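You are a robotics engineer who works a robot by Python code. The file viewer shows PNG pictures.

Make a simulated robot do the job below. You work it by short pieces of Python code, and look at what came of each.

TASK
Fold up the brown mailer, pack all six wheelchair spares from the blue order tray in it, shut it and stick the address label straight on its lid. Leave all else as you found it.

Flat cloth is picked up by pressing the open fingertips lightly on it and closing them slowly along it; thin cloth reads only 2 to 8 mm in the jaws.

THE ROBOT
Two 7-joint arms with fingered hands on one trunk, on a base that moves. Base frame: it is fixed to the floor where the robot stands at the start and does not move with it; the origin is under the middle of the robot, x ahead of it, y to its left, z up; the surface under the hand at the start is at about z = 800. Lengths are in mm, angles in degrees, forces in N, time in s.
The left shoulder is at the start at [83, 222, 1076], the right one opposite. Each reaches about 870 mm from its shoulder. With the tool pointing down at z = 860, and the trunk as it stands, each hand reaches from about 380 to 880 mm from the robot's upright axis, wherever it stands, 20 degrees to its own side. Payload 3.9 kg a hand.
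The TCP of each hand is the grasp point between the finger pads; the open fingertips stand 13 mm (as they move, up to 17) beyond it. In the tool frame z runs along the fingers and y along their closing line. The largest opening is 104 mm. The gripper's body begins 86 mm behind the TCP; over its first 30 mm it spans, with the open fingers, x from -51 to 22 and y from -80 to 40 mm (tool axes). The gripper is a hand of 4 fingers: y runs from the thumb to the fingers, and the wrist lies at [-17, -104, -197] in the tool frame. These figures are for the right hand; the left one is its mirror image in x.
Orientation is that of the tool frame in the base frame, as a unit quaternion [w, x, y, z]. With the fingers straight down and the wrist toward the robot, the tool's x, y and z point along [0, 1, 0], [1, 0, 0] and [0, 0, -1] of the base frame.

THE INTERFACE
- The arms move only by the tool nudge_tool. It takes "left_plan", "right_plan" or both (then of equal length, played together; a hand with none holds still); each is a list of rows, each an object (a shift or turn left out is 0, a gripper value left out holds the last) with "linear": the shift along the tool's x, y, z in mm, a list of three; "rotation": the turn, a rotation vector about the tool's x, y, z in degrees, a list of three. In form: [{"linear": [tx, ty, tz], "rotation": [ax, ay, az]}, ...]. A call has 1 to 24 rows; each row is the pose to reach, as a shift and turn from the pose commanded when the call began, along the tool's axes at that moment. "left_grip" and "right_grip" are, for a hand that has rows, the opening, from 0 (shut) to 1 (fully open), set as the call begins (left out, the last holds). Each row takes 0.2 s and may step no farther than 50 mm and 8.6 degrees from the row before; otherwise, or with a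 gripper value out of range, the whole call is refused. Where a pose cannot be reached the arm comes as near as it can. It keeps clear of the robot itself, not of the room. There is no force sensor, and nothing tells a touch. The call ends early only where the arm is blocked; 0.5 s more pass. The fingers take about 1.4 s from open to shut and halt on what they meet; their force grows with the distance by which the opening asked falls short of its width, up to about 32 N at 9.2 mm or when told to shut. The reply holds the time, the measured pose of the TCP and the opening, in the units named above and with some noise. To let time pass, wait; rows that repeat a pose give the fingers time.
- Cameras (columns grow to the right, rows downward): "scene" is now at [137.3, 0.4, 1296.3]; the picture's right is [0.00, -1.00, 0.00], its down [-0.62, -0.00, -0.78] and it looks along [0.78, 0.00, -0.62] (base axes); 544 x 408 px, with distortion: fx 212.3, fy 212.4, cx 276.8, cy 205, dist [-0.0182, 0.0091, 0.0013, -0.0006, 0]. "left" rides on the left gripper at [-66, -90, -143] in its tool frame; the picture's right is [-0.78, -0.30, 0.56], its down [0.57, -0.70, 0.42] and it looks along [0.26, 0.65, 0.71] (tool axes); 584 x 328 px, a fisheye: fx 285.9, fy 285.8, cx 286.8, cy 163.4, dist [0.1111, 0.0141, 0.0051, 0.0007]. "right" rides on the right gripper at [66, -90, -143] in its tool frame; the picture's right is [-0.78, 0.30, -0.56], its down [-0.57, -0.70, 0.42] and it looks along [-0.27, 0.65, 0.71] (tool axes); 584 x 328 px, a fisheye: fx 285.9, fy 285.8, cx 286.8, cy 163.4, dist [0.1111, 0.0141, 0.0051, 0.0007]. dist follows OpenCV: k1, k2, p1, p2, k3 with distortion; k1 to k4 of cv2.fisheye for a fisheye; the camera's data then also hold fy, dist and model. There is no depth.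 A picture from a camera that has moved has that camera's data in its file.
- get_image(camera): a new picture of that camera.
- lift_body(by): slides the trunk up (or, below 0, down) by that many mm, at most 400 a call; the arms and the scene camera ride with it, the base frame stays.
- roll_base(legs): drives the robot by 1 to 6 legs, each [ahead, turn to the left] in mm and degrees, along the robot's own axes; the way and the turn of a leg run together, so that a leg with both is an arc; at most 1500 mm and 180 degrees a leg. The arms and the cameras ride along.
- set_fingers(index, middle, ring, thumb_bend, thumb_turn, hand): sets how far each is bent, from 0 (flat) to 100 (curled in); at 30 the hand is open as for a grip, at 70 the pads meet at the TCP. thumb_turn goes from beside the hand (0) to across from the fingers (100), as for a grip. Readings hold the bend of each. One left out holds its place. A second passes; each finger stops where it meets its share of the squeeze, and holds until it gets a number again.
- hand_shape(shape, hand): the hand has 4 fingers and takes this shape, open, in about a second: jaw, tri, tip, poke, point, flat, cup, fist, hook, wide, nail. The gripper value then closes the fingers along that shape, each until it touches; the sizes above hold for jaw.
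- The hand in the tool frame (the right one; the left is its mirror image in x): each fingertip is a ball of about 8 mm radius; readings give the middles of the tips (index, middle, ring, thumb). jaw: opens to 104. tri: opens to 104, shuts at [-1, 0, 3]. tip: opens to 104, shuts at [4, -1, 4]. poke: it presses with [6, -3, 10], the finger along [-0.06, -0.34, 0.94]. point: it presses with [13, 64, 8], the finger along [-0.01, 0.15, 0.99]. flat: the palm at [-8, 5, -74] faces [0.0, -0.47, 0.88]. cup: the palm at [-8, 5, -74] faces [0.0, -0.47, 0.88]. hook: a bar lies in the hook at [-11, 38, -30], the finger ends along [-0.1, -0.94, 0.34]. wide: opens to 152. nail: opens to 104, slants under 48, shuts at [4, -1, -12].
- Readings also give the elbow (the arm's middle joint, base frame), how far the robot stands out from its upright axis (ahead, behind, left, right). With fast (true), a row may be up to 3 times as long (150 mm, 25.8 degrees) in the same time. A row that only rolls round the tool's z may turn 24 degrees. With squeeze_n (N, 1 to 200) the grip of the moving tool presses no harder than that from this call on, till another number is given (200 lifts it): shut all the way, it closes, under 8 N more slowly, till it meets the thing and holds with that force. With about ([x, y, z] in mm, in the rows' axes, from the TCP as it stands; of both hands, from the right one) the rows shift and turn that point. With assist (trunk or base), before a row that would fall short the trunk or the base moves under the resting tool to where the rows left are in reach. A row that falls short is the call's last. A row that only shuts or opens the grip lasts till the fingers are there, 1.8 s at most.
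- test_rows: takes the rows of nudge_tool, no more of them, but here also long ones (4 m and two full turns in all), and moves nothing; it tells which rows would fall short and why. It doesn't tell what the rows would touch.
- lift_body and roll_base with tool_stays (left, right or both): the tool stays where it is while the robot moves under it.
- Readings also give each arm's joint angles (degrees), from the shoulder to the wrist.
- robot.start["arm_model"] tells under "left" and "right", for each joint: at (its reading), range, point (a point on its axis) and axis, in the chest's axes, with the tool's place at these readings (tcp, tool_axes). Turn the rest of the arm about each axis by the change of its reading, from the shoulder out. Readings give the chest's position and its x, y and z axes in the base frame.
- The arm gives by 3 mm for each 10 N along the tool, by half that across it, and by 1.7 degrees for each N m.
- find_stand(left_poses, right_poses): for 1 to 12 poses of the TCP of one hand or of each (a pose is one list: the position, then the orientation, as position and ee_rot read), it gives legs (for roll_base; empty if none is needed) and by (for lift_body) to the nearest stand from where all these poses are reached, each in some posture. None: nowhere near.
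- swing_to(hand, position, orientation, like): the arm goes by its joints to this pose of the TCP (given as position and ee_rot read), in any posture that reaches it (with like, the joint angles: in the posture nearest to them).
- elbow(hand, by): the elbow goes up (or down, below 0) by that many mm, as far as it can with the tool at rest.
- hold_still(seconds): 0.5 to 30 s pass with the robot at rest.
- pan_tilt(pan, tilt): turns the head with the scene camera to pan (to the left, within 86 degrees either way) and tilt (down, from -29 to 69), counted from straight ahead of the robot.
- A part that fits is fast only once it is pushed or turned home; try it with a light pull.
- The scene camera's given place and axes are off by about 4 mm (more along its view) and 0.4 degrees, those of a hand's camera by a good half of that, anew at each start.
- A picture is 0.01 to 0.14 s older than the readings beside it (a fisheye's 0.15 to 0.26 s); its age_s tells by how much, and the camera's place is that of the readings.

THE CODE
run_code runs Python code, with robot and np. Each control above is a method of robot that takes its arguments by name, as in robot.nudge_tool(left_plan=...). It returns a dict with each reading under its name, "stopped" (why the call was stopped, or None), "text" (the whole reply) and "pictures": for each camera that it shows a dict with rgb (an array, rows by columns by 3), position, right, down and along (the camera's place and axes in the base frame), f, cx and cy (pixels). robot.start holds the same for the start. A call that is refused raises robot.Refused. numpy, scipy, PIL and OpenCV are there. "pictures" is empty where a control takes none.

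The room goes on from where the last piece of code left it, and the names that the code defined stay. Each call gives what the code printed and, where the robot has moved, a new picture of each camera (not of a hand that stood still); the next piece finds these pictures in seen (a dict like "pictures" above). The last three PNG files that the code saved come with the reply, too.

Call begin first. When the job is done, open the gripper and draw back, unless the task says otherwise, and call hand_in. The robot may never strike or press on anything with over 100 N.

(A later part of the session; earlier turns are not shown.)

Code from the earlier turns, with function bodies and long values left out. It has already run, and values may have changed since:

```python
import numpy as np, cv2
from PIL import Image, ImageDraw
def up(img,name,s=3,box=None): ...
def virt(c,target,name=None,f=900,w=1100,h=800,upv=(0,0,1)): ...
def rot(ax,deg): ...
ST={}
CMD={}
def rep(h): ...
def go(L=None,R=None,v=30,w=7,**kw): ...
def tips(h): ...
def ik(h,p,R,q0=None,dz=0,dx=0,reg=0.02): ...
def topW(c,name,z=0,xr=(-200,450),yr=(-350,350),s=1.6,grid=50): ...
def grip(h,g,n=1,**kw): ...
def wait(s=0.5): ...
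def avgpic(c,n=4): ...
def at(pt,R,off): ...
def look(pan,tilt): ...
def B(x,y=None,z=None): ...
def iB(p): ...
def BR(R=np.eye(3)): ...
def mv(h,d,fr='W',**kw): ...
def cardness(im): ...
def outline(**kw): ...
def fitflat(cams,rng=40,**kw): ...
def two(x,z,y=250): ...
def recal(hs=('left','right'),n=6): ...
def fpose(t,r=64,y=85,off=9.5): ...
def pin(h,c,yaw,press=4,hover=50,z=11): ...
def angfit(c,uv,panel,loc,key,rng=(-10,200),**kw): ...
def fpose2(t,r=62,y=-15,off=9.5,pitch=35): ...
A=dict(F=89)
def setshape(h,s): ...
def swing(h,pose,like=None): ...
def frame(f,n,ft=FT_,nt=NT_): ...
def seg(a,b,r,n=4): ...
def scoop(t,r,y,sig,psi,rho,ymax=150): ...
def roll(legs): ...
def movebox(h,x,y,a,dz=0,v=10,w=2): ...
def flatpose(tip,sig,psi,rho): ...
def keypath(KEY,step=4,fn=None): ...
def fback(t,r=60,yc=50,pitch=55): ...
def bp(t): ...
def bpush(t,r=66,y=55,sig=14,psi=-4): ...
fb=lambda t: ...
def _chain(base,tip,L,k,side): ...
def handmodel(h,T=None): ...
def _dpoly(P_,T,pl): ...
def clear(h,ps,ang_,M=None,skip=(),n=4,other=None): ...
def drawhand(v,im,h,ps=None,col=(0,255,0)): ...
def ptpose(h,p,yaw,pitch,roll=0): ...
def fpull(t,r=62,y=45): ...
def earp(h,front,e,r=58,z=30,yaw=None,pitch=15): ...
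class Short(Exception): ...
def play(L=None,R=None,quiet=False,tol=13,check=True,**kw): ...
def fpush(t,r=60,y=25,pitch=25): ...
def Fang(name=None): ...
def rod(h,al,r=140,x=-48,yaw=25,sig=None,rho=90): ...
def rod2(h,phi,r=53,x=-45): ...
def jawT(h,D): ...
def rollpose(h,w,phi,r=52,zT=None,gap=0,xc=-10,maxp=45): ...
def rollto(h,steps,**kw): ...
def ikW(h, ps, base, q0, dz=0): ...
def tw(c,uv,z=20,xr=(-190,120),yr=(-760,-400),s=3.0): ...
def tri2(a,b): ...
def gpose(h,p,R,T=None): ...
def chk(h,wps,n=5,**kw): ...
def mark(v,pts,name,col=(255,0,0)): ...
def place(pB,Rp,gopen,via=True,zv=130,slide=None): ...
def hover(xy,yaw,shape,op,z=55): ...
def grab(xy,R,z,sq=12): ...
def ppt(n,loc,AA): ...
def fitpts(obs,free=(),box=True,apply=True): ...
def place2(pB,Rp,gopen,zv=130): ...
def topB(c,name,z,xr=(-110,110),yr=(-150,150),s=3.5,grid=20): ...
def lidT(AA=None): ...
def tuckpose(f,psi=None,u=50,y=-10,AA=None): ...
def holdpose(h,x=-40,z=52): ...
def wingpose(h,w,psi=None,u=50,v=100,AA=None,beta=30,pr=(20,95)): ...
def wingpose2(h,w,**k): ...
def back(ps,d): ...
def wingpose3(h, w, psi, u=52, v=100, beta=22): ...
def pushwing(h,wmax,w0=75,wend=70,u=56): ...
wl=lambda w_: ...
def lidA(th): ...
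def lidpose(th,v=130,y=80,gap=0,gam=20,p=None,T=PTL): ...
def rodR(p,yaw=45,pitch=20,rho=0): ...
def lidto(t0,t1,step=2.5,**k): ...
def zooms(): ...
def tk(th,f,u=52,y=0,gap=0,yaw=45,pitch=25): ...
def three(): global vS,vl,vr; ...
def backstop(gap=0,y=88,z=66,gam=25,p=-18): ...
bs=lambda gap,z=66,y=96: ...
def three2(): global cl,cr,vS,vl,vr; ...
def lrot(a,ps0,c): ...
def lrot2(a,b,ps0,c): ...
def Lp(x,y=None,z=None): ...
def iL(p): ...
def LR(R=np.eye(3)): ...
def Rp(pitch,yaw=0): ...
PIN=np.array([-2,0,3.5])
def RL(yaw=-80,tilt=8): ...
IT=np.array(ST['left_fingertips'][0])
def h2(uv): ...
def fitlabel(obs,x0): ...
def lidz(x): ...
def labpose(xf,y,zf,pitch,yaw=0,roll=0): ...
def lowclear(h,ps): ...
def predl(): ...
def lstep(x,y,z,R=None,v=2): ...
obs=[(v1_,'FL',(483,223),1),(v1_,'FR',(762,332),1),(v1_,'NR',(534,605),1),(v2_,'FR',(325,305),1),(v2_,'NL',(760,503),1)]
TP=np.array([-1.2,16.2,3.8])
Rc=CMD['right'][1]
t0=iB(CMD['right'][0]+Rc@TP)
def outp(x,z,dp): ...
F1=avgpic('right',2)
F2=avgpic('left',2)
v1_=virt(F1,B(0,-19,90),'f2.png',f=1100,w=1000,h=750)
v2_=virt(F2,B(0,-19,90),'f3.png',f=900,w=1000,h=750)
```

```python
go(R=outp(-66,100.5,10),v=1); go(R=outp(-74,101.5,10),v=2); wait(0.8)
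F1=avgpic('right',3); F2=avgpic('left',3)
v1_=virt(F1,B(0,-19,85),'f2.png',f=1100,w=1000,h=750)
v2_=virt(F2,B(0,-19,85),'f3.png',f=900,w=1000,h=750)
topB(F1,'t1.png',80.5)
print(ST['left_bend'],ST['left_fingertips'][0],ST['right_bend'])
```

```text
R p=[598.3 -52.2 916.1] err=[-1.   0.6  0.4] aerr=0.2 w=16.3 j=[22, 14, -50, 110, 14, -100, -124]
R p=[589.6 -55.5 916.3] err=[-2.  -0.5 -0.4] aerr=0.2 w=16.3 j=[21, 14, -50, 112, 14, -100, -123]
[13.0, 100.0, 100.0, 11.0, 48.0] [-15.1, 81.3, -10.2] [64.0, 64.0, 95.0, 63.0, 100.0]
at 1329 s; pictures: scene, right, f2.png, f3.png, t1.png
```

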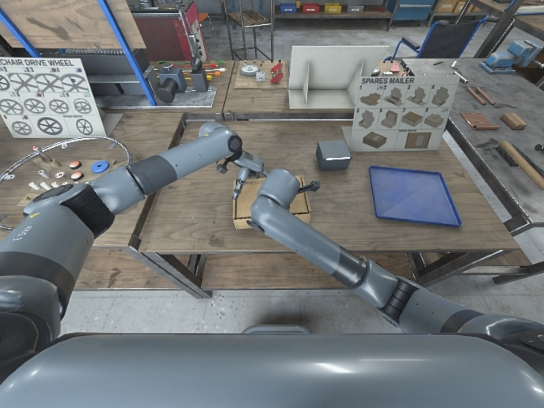

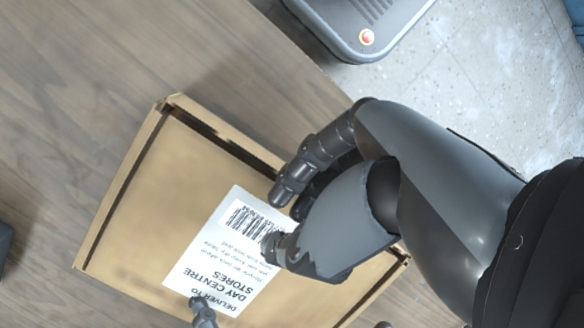

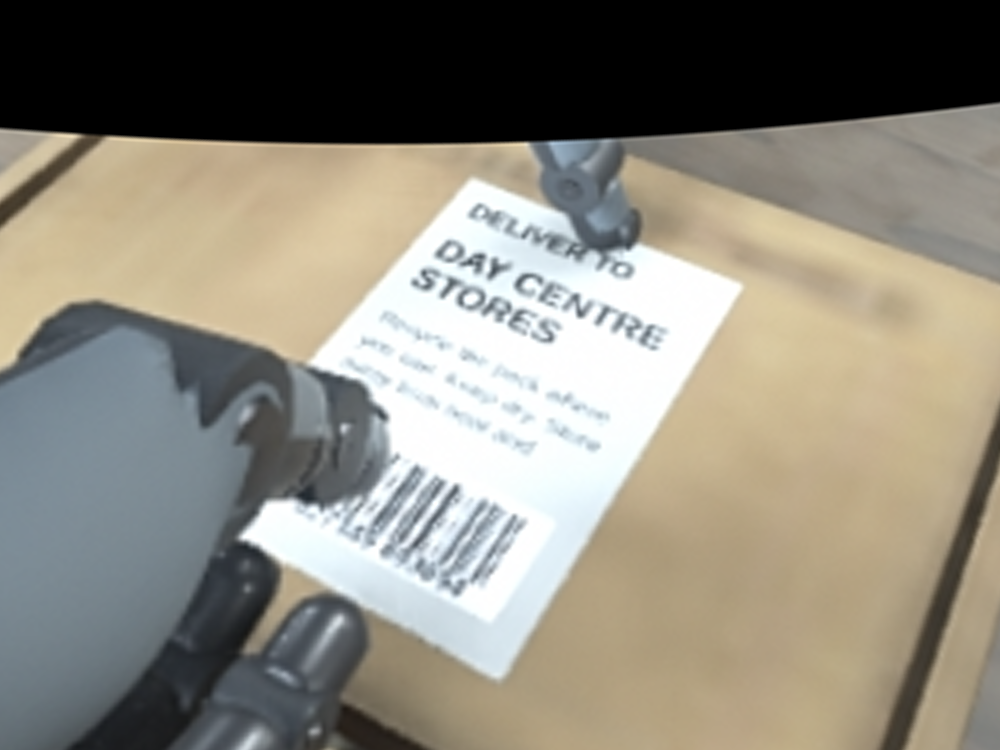

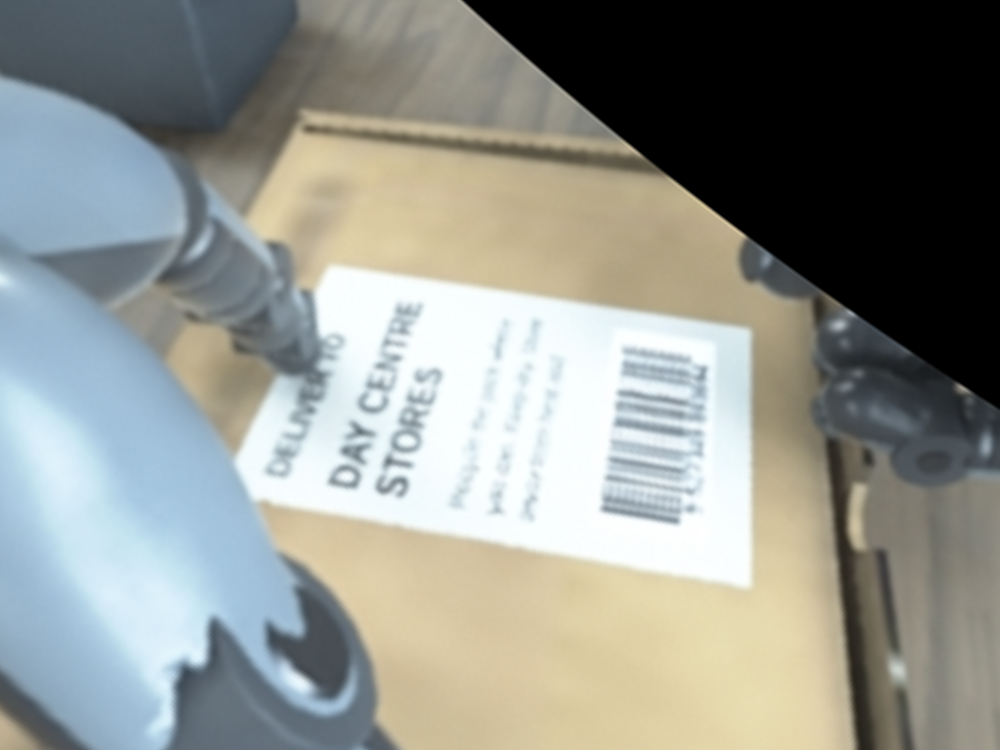

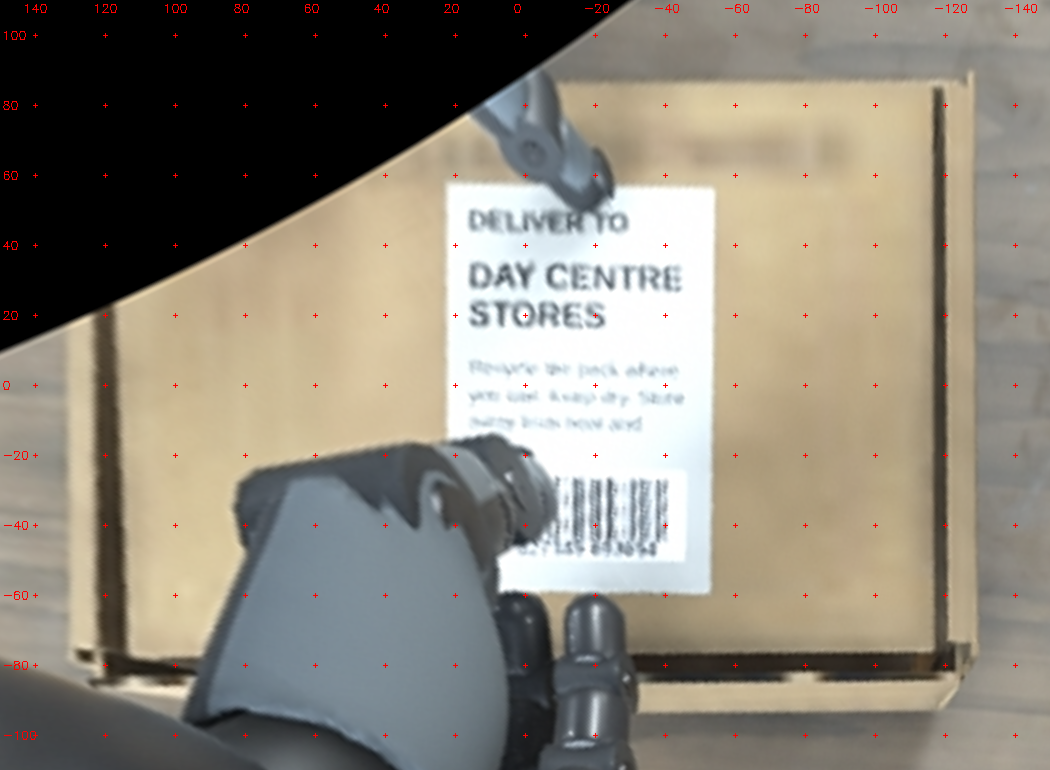

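```python
go(R=outp(-90,112,10),v=5)
vw=at(B(-105,-30,135),BR(Rp(18,-12)),PIN); print(chk('right',[vw]))
go(R=vw,v=12,w=3); wait(0.6)
G0=avgpic('right',4); up(G0['rgb'],'g0.png',2)
for z in (83,81,79):
    lstep(52.5,-19,z)
wait(0.6); G1=avgpic('right',4)
a=virt(G0,B(-20,-50,82),f=1100,w=700,h=700)['rgb']; b=virt(G1,B(-20,-50,82),f=1100,w=700,h=700)['rgb']
Image.fromarray(np.hstack([a,b])).save('cmp.png')
```

```text
R p=[575.1 -59.6 926.5] err=[-1.2 -0.2 -0.7] aerr=0.2 w=16.3 j=[20, 14, -51, 115, 13, -103, -122]
(25, 'F', 'idxT')
R p=[552.1 -75.4 935.8] err=[-2.5  0.3 -0.3] aerr=0.2 w=16.3 j=[15, 18, -64, 117, -13, -98, -106]
83 tip [ 53.7 -18.8  86.2] give [ 0.9  0.2 -0.4] 1.0 13.0 err [0.3 0.4 1.9]
81 tip [ 53.2 -20.3  86.3] give [ 0.9  0.2 -0.4] 1.0 12.0 err [ 0.4 -1.2  3.6]
79 tip [ 52.8 -18.7  85.6] give [ 0.9  0.2 -0.4] 1.0 12.0 err [-0.6  0.2  4.4]
at 1335 s; pictures: scene, right, g0.png, cmp.png
```

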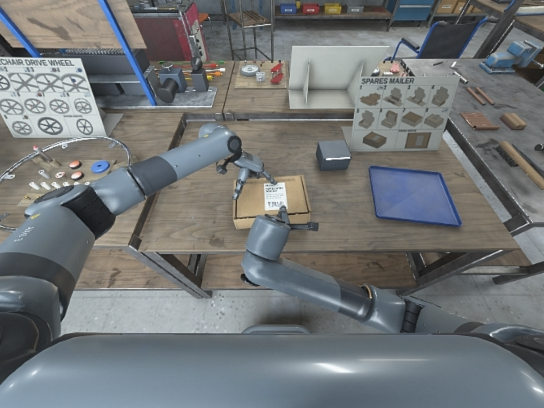

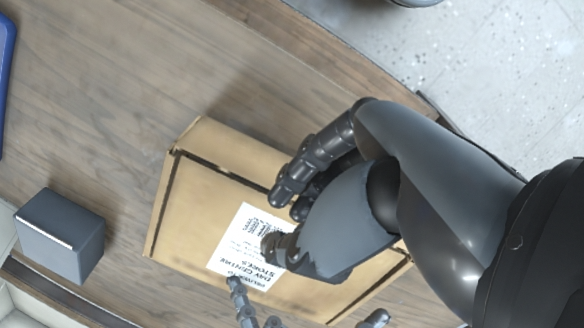

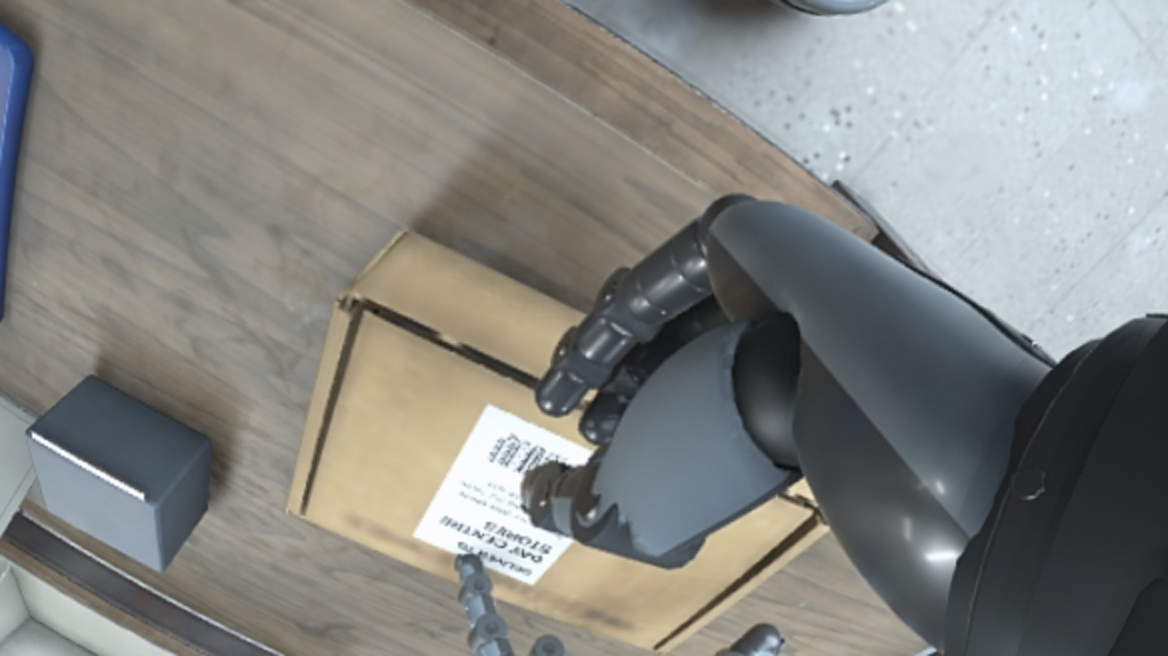

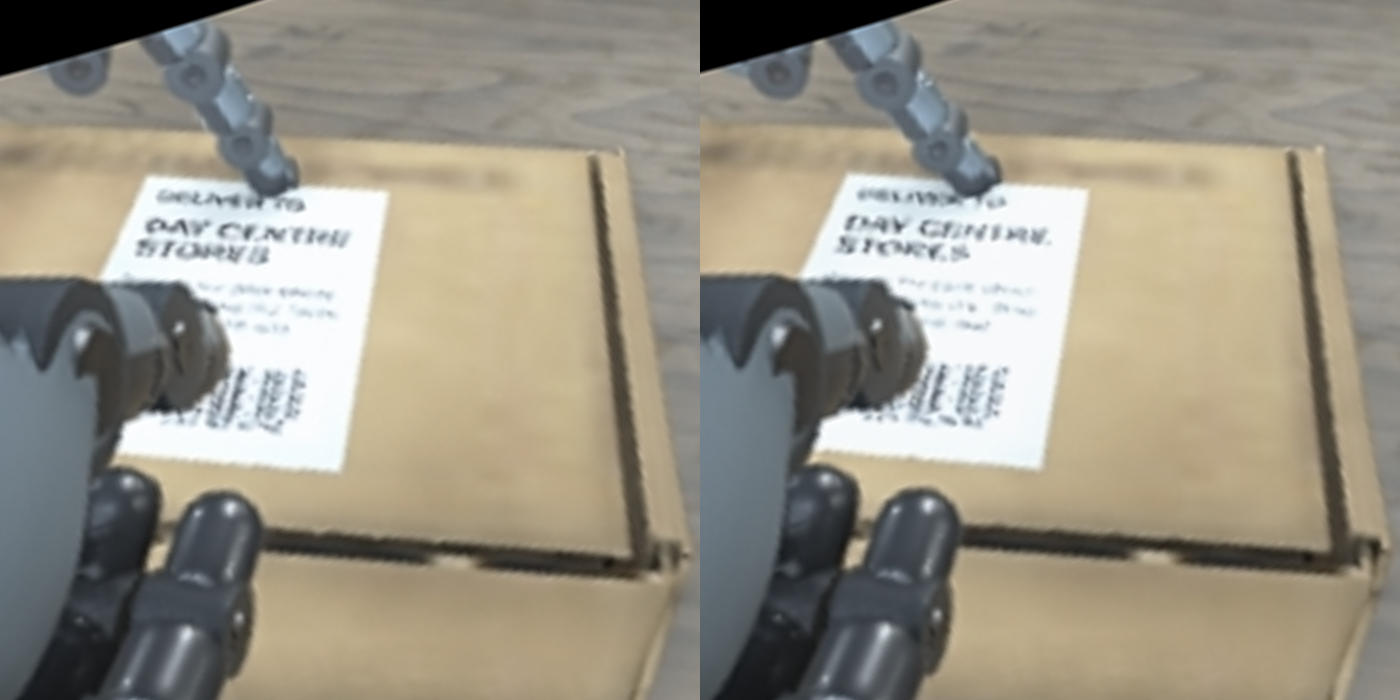

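```python
def press(x,y,zs=(88,86,84,82,80),lim=3.3,dwell=0.6):
    c=iB(CMD['left'][0]+CMD['left'][1]@IT)
    if c[2]<97: go(L=at(B(c[0],c[1],98),RL(-80,8),IT),v=4,quiet=True)
    go(L=at(B(x,y,98),RL(-80,8),IT),v=10,quiet=True); go(L=at(B(x,y,91),RL(-80,8),IT),v=3,quiet=True)
    out=[]
    for z in zs:
        go(L=at(B(x,y,z),RL(-80,8),IT),v=2,quiet=True)
        t=iB(tips('left')[0]); out.append((z,round(t[2]-z,1),ST['left_bend'][0]))
        if t[2]-z>lim: break
    wait(dwell); print((x,y),out,iB(tips('left')[0]).round(1))
    return avgpic('right',2)
G2=press(25,-16); G3=press(0,-16)
ims=[virt(g,B(-20,-50,82),f=900,w=520,h=600)['rgb'] for g in (G0,G2,G3)]
Image.fromarray(np.hstack(ims)).save('cmp.png')
```

```text
(25, -16) [(88, np.float64(-2.4), 14.0), (86, np.float64(0.4), 14.0), (84, np.float64(2.4), 14.0), (82, np.float64(2.9), 14.0), (80, np.float64(4.7), 14.0)] [ 26.2 -12.8  84.8]
(0, -16) [(88, np.float64(-1.4), 15.0), (86, np.float64(-0.3), 15.0), (84, np.float64(0.9), 15.0), (82, np.float64(1.2), 14.0), (80, np.float64(2.8), 14.0)] [  2.4 -14.8  83.7]
at 1348 s; pictures: scene, left, cmp.png
```

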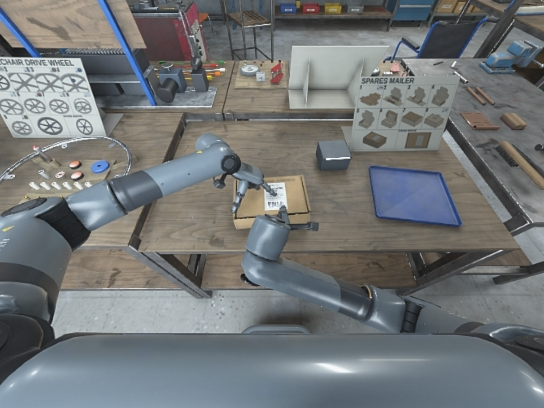

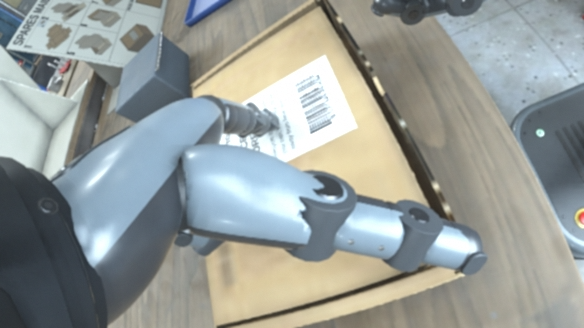

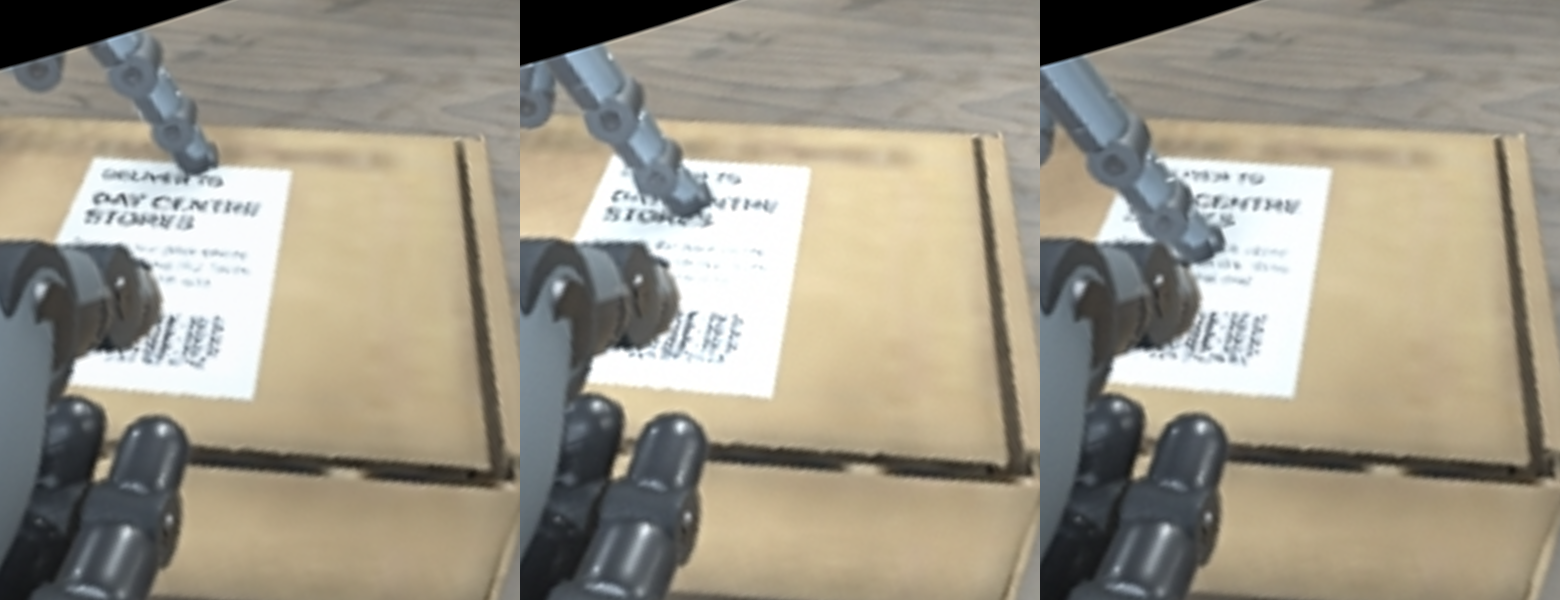

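```python
print(clear('left',at(B(-48,-42,80),RL(-80,8),IT),A,other=CMD['right'],n=8))
print(lowclear('left',at(B(-48,-42,80),RL(-80,8),IT)))
vw=at(B(-125,-45,140),BR(Rp(16,-8)),PIN); go(R=vw,v=10,w=3); wait(0.5); G0=avgpic('right',2)
Gs=[]
for x,y in ((-25,-16),(-47,-16),(-47,-42),(-47,10)):
    Gs.append(press(x,y,zs=(86,84,82,80,78),lim=3.0))
ims=[virt(g,B(-20,-50,82),f=950,w=500,h=560)['rgb'] for g in (G0,Gs[1],Gs[3])]
Image.fromarray(np.hstack(ims)).save('cmp.png')
```

```text
[(-7, 'LID', 'idxT'), (16, 'TK', 'idxT'), (31, 'F', 'idxT'), (39, 'other', 'idxP'), (56, 'EFL', 'thT'), (57, 'IL', 'thM'), (57, 'TL', 'thM'), (58, 'SL', 'thM')]
[('idxT', -8), ('idxM', 8), ('midP', 17), ('midM', 18), ('ringP', 20)]
R p=[538.7 -96.6 940.8] err=[-1.  -0.7 -0.2] aerr=0.2 w=16.3 j=[12, 24, -66, 124, -15, -95, -108]
(-25, -16) [(86, np.float64(-2.0), 14.0), (84, np.float64(-0.1), 14.0), (82, np.float64(0.9), 13.0), (80, np.float64(1.9), 13.0), (78, np.float64(4.3), 13.0)] [-24.4 -15.4  82.2]
(-47, -16) [(86, np.float64(-2.2), 14.0), (84, np.float64(-1.6), 14.0), (82, np.float64(0.2), 14.0), (80, np.float64(4.4), 14.0)] [-47.3 -15.3  84.3]
(-47, -42) [(86, np.float64(-1.5), 14.0), (84, np.float64(-2.3), 14.0), (82, np.float64(-0.3), 14.0), (80, np.float64(3.0), 14.0)] [-46.  -41.5  83.2]
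(-47, 10) [(86, np.float64(-2.3), 14.0), (84, np.float64(-0.8), 14.0), (82, np.float64(0.8), 14.0), (80, np.float64(2.0), 13.0), (78, np.float64(3.3), 13.0)] [-46.7  12.3  81.2]
at 1376 s; pictures: scene, right, left, cmp.png
```

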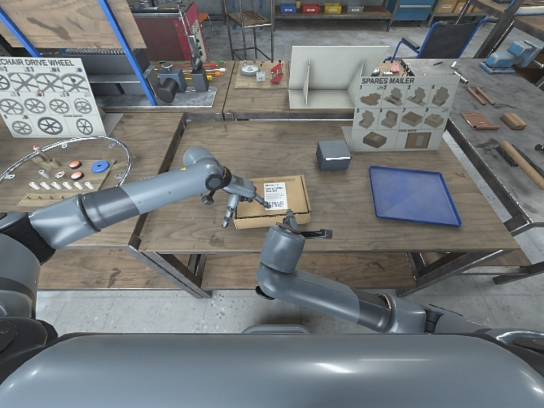

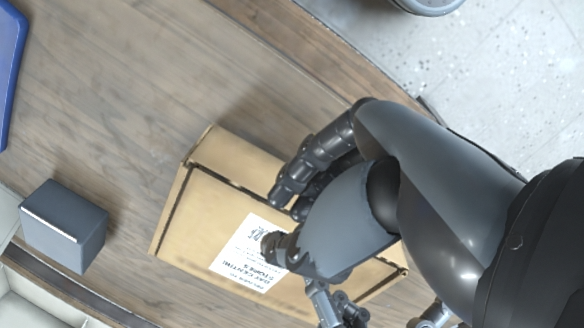

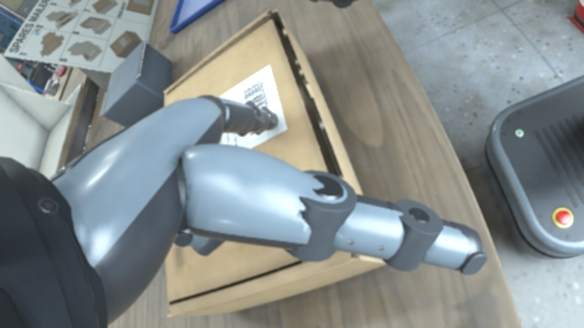

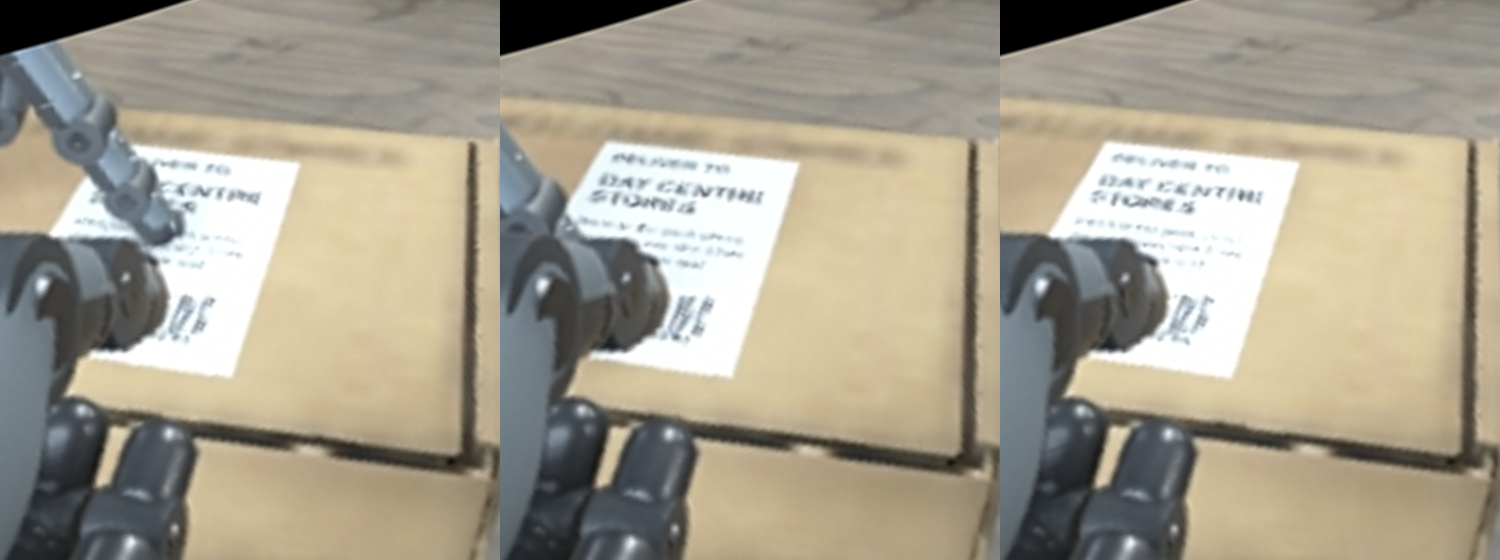

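```python
for x,y,zs in ((0,10,(86,84,82,80,78)),(46,10,(88,86,84,82,80)),(46,-42,(88,86,84,82,80)),(0,-42,(86,84,82,80,78))):
    g=press(x,y,zs=zs,lim=3.0)
go(L=at(B(0,-42,100),RL(-80,8),IT),v=4); wait(0.5)
G4=avgpic('right',3); topB(G4,'t1.png',79.5)
```

```text
(0, 10) [(86, np.float64(-2.3), 14.0), (84, np.float64(-1.2), 14.0), (82, np.float64(3.5), 13.0)] [-0.1 11.  85.4]
(46, 10) [(88, np.float64(-1.2), 14.0), (86, np.float64(-1.3), 14.0), (84, np.float64(2.2), 13.0), (82, np.float64(2.6), 13.0), (80, np.float64(3.7), 13.0)] [46.6  9.4 83.9]
(46, -42) [(88, np.float64(-1.5), 14.0), (86, np.float64(-0.0), 14.0), (84, np.float64(1.8), 13.0), (82, np.float64(2.6), 13.0), (80, np.float64(4.9), 13.0)] [ 47.8 -41.   85. ]
(0, -42) [(86, np.float64(-2.3), 14.0), (84, np.float64(0.6), 14.0), (82, np.float64(2.1), 13.0), (80, np.float64(3.0), 13.0)] [  1.3 -41.3  83.1]
L p=[641.8  22.4 900.3] err=[ 1.9 -2.  -1.1] aerr=0.3 w=144.5 j=[51, 45, -61, 96, 77, -58, -21]
at 1404 s; pictures: scene, left, t1.png
```

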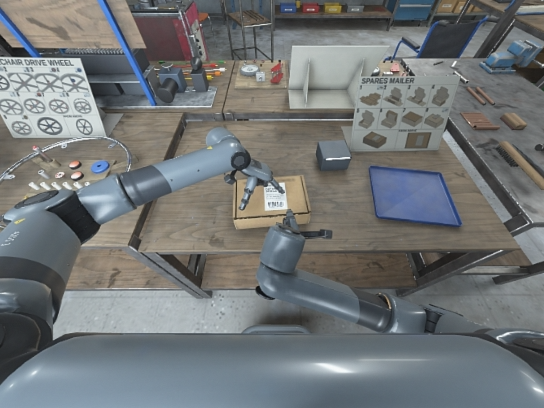

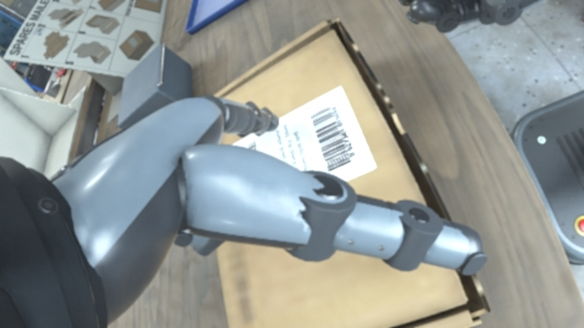

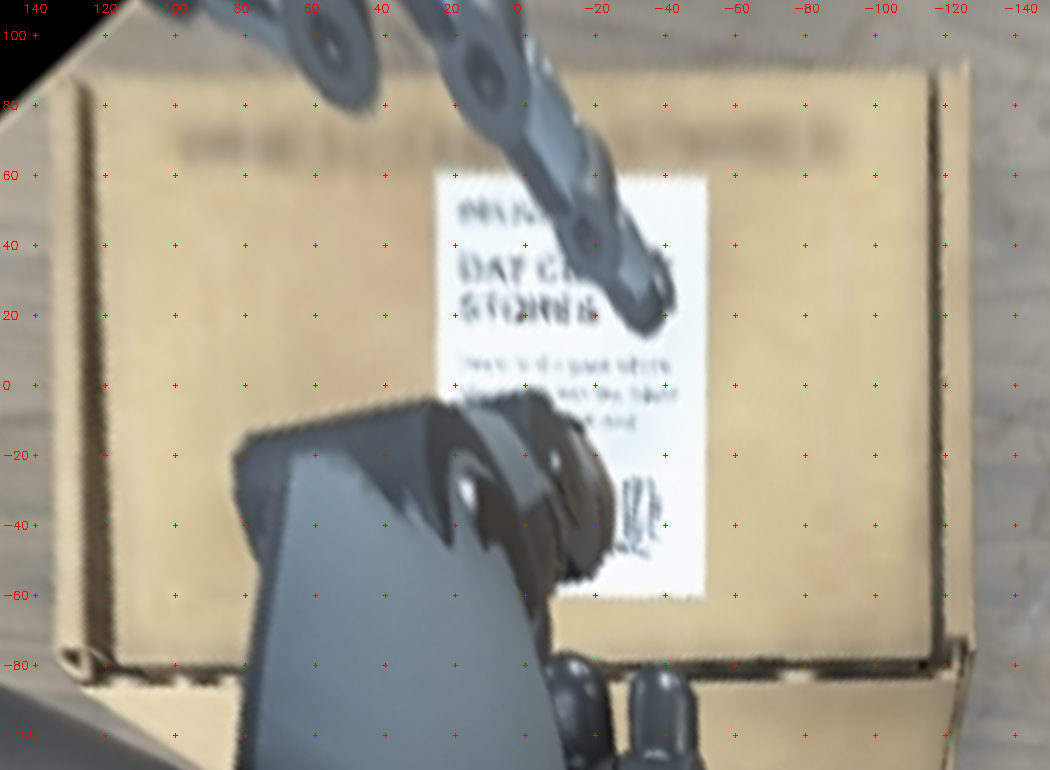

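```python
Ha=avgpic('right',3)
go(L=at(B(0,-24,98),RL(-80,8),IT),v=8,quiet=True); go(L=at(B(0,-24,89),RL(-80,8),IT),v=3,quiet=True)
for z in (86,84.5,83,82):
    lstep(0,-24,z,v=1.5)
Hb=avgpic('right',2)
for y in (-20,-16,-12,-8):
    lstep(0,y,82,v=1.5)
Hc=avgpic('right',2)
go(L=at(B(0,-8,100),RL(-80,8),IT),v=4,quiet=True); go(L=at(B(20,60,140),RL(-80,8),IT),v=15); wait(0.5)
Hd=avgpic('right',3)
ims=[virt(g,B(0,-50,80),f=1050,w=500,h=600)['rgb'] for g in (Hb,Hc,Hd)]
Image.fromarray(np.hstack(ims)).save('cmp.png')
d=np.abs(cv2.GaussianBlur(Ha['rgb'],(3,3),0).astype(int)-cv2.GaussianBlur(Hd['rgb'],(3,3),0)).max(2); up(np.clip(d*4,0,255).astype(np.uint8),'diff.png',2)
```

```text
86 tip [  1.  -21.7  85.9] give [ 0.6 -2.1  1.9] 2.9 14.0 err [1.1 0.2 1.2]
84.5 tip [  1.2 -23.7  85.2] give [ 0.3 -1.   0.7] 1.3 14.0 err [ 1.4 -0.5  0.6]
83 tip [  0.9 -23.9  85. ] give [ 0.3 -1.   0.7] 1.3 13.0 err [ 1.5 -0.6  1.6]
82 tip [ -0.4 -23.1  85.5] give [ 0.3 -1.   0.7] 1.3 13.0 err [-0.1 -0.3  2.9]
82 tip [ -0.  -23.7  84.1] give [ 0.4  1.3 -0.1] 1.4 12.0 err [-0.  -2.5  0.9]
82 tip [ -0.6 -20.3  83.6] give [ 0.7  1.9 -2. ] 2.8 10.0 err [-0.9 -2.7 -1.1]
82 tip [ -0.4 -15.8  85.2] give [ 0.9  1.1 -2.1] 2.5 10.0 err [-0.6 -2.9  0.3]
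82 tip [ -0.8 -13.6  84.7] give [ 0.4  2.5 -1.7] 3.0 10.0 err [-0.3 -3.2  0.5]
L p=[632.  128.3 939.6] err=[ 1.   0.3 -1.8] aerr=0.3 w=145.7 j=[49, 58, -54, 98, 89, -62, -33]
at 1415 s; pictures: scene, left, cmp.png, diff.png
```

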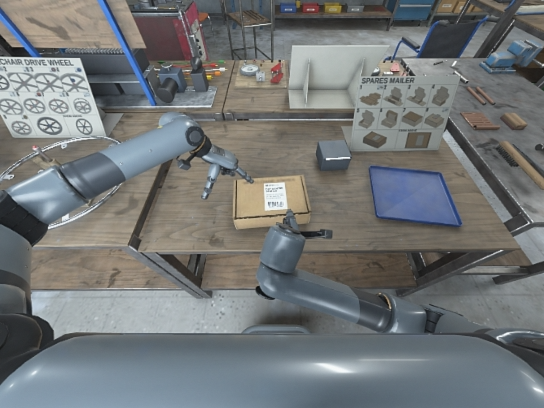

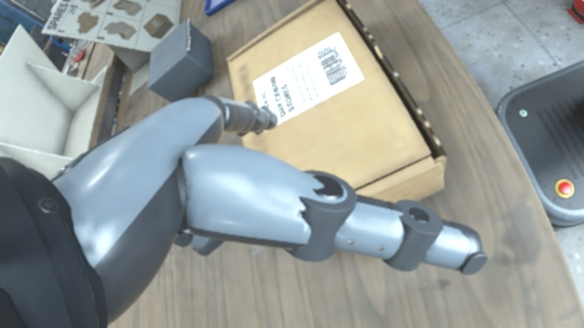

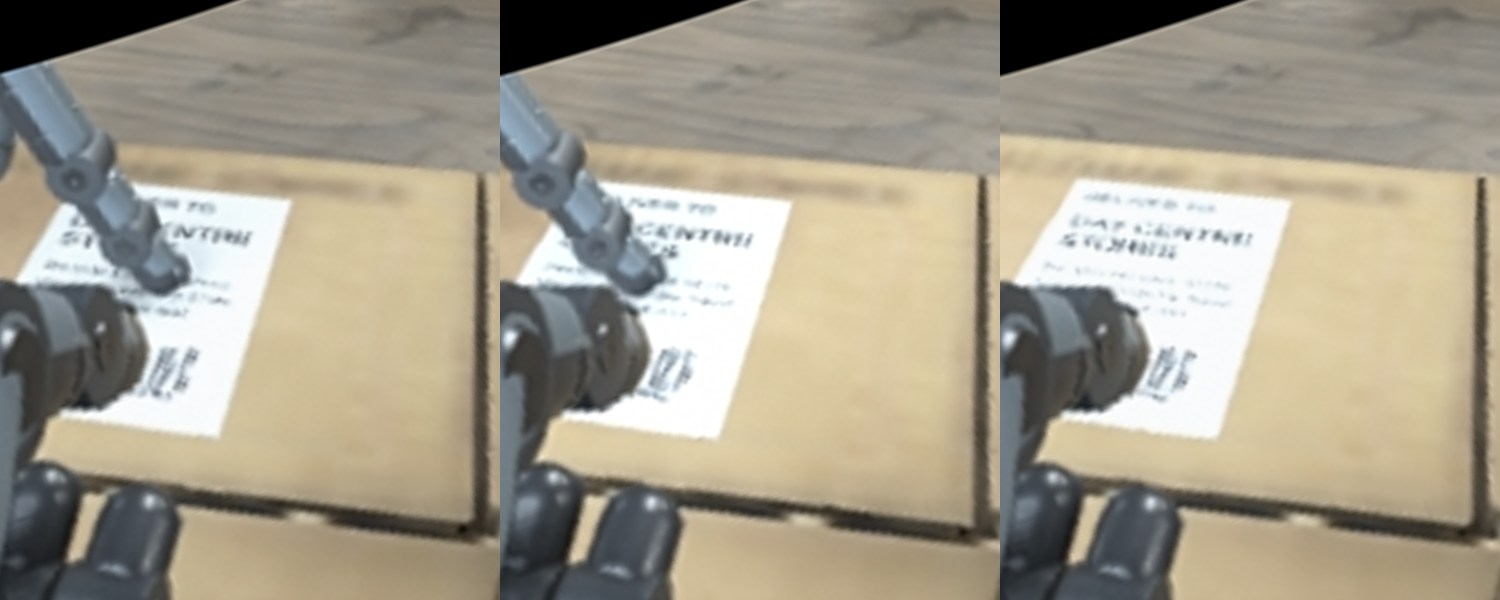

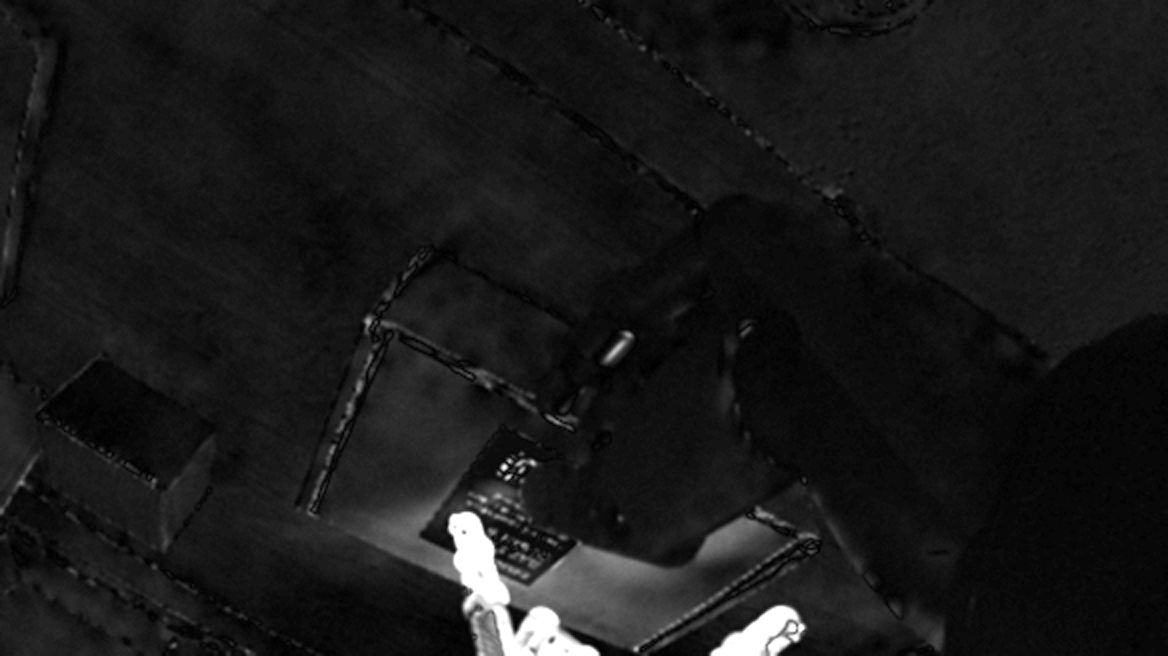

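```python
go(L=at(B(20,60,190),RL(-80,20),IT),R=at(B(-110,-130,200),BR(Rp(20,0)),PIN),v=20,w=4); wait(0.8)
J1=avgpic('right',5); J2=avgpic('left',5); J3=avgpic('scene',5)
def labang(c,name,z=79.5):
    s=3.5; im=topB(c,None,z,grid=0); topB(c,name,z)
    g=im[...,2].astype(float)-0.6*im[...,0]   # blue minus red: label vs brown board
    def px(x,y): return (150-y)*s,(110-x)*s
    def edge(x,y0,y1,dark=False):
        r=int((110-x)*s); a,b=int((150-y0)*s),int((150-y1)*s)
        if dark:
            row=im[r-3:r+4,a:b].mean((0,2)); w=np.clip(np.median(row)-row,0,None)**2
        else:
            row=g[r-3:r+4,a:b].mean(0); w=np.abs(np.gradient(row))**3
        return 150-(a+(w*np.arange(len(w))).sum()/w.sum())/s
    out={}
    for nm,y0,y1,dk,xs in (('label L',32,12,0,range(-48,49,6)),('label R',-46,-64,0,range(-48,49,6)),('gap L',128,108,1,range(-60,71,10)),('gap R',-108,-126,1,range(-60,71,10))):
        ys=[edge(x,y0,y1,dk) for x in xs]; p=np.polyfit(list(xs),ys,1); out[nm]=(round(float(np.degrees(np.arctan(p[0]))),1),round(float(p[1]),1))
    print(name,out)
labang(J1,'t1.png'); labang(J2,'t2.png'); labang(J3,'t3.png')
```

```text
L p=[ 631.4  125.4 1007.2] err=[-0.5 -0.7 -1.2] aerr=0.2 w=145.7 j=[60, 57, -56, 100, 87, -77, -24]
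R p=[ 576.6 -173.  1000.5] err=[-1.4  0.8 -0.7] aerr=0.2 w=16.3 j=[9, 39, -48, 141, 5, -95, -124]
t1.png {'label L': (-1.2, 22.5), 'label R': (0.4, -55.1), 'gap L': (1.8, 119.1), 'gap R': (-2.3, -117.6)}
t2.png {'label L': (-2.0, 22.5), 'label R': (-2.4, -55.1), 'gap L': (0.6, 118.3), 'gap R': (-0.7, -120.2)}
t3.png {'label L': (-0.9, 21.2), 'label R': (-1.2, -54.9), 'gap L': (0.1, 118.6), 'gap R': (-0.1, -120.1)}
at 1417 s; pictures: scene, right, left, t1.png, t2.png, t3.png
```

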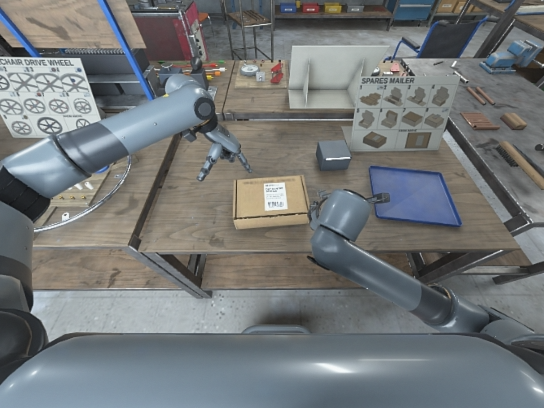

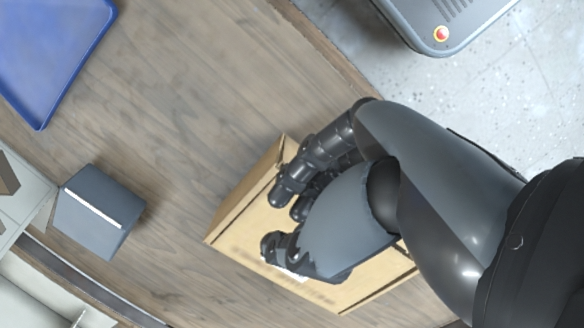

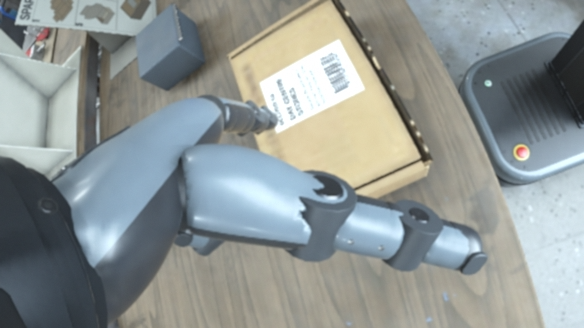

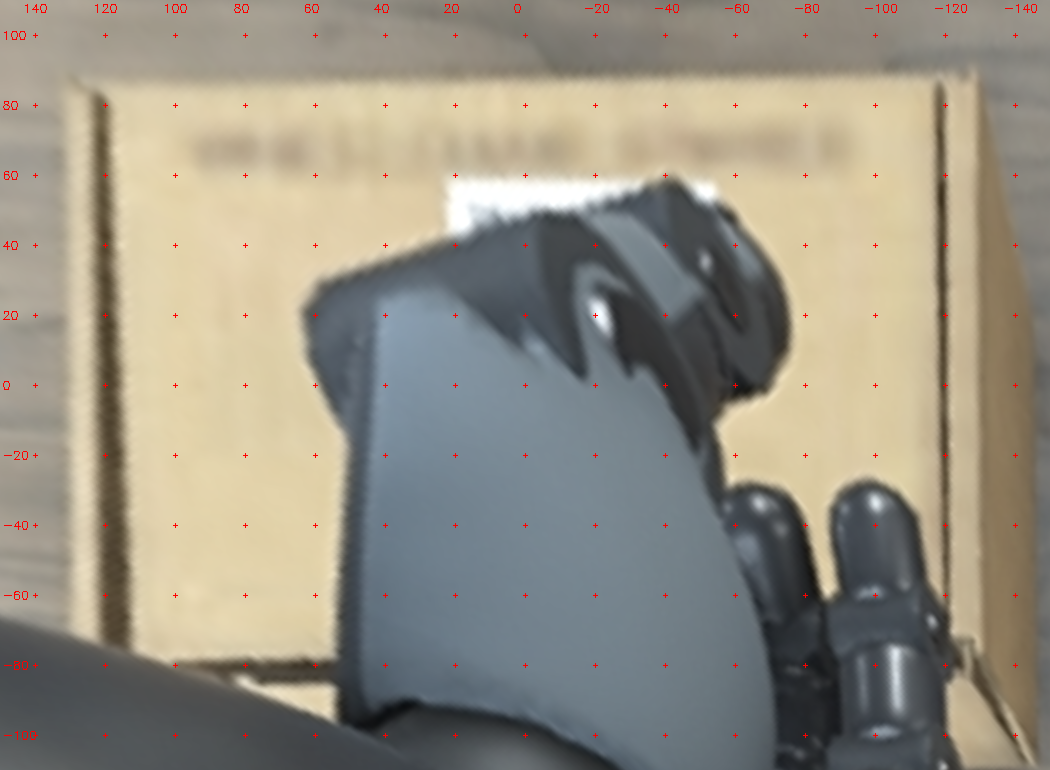

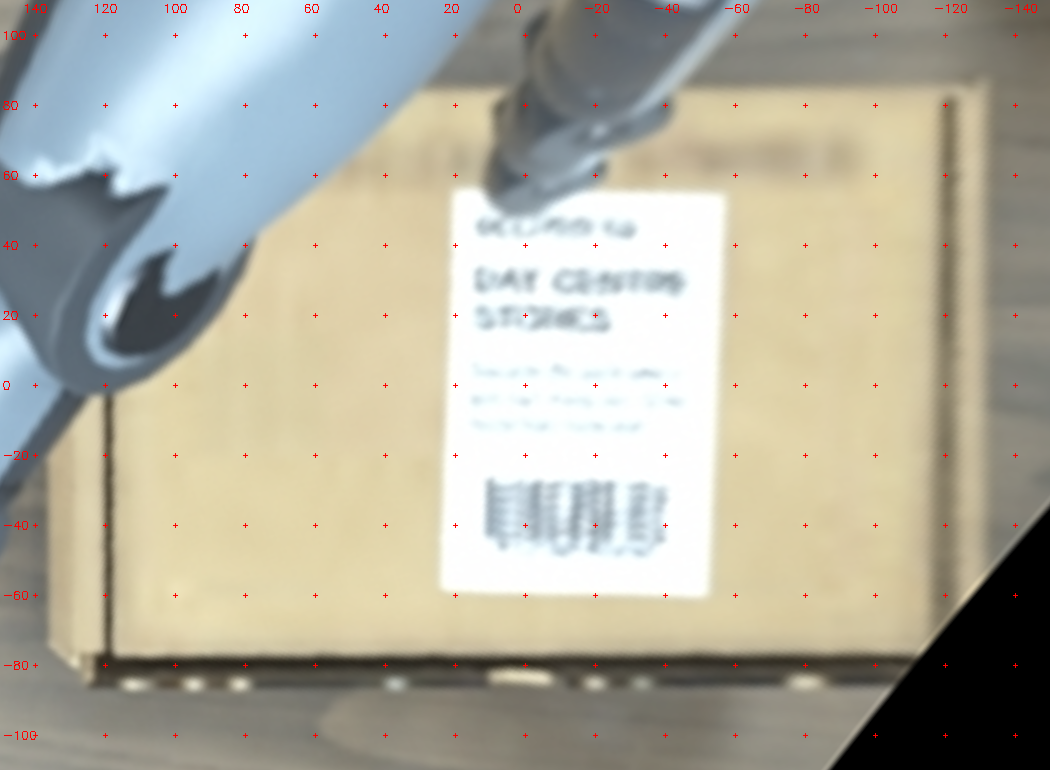

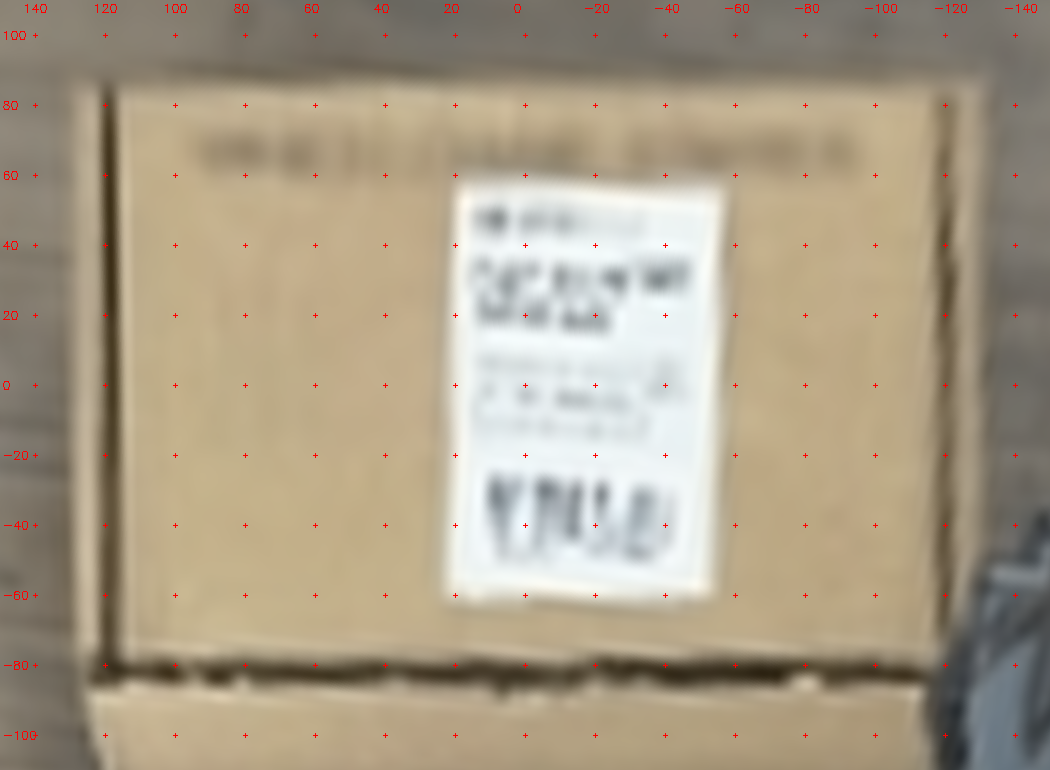

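```python
rr=at(B(-40,-340,290),BR(Rp(10,0)),PIN); ll=at(B(20,260,300),RL(-65,15),IT)
print(chk('right',[rr]),chk('left',[ll]))
go(R=rr,L=ll,v=25,w=4)
setshape('right','jaw'); setshape('left','jaw')
play(L=[CMD['left']],R=[CMD['right']],left_grip=1.0,right_grip=1.0)
K0=look(0,48); wait(10); K1=avgpic('scene',4)
up(K1['rgb'],'k1.png',2); virt(K1,B(0,0,50),'k2.png',f=2000,w=1000,h=750)
topW(K1,'k3.png',z=0,xr=(-260,420),yr=(-900,250),s=1.1)
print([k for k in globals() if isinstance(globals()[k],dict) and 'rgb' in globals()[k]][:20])
```

```text
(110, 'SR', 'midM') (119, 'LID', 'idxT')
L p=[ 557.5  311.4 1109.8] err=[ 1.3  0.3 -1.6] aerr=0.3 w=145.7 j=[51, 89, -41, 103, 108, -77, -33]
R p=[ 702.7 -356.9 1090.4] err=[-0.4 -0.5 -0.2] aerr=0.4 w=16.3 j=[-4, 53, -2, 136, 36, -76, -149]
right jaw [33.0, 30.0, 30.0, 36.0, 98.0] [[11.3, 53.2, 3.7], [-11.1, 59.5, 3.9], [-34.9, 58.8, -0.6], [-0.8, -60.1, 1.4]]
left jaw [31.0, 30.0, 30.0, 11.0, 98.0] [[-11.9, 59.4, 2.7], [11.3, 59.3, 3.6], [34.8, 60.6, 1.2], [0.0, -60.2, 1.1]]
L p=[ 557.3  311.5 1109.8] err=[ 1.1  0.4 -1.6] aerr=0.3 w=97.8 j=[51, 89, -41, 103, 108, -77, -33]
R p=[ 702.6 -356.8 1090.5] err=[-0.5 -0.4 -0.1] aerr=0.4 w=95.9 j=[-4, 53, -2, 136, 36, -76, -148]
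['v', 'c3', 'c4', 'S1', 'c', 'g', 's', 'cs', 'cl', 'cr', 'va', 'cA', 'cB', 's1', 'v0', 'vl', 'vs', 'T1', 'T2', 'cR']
at 1436 s; pictures: scene, right, left, k1.png, k2.png, k3.png
```

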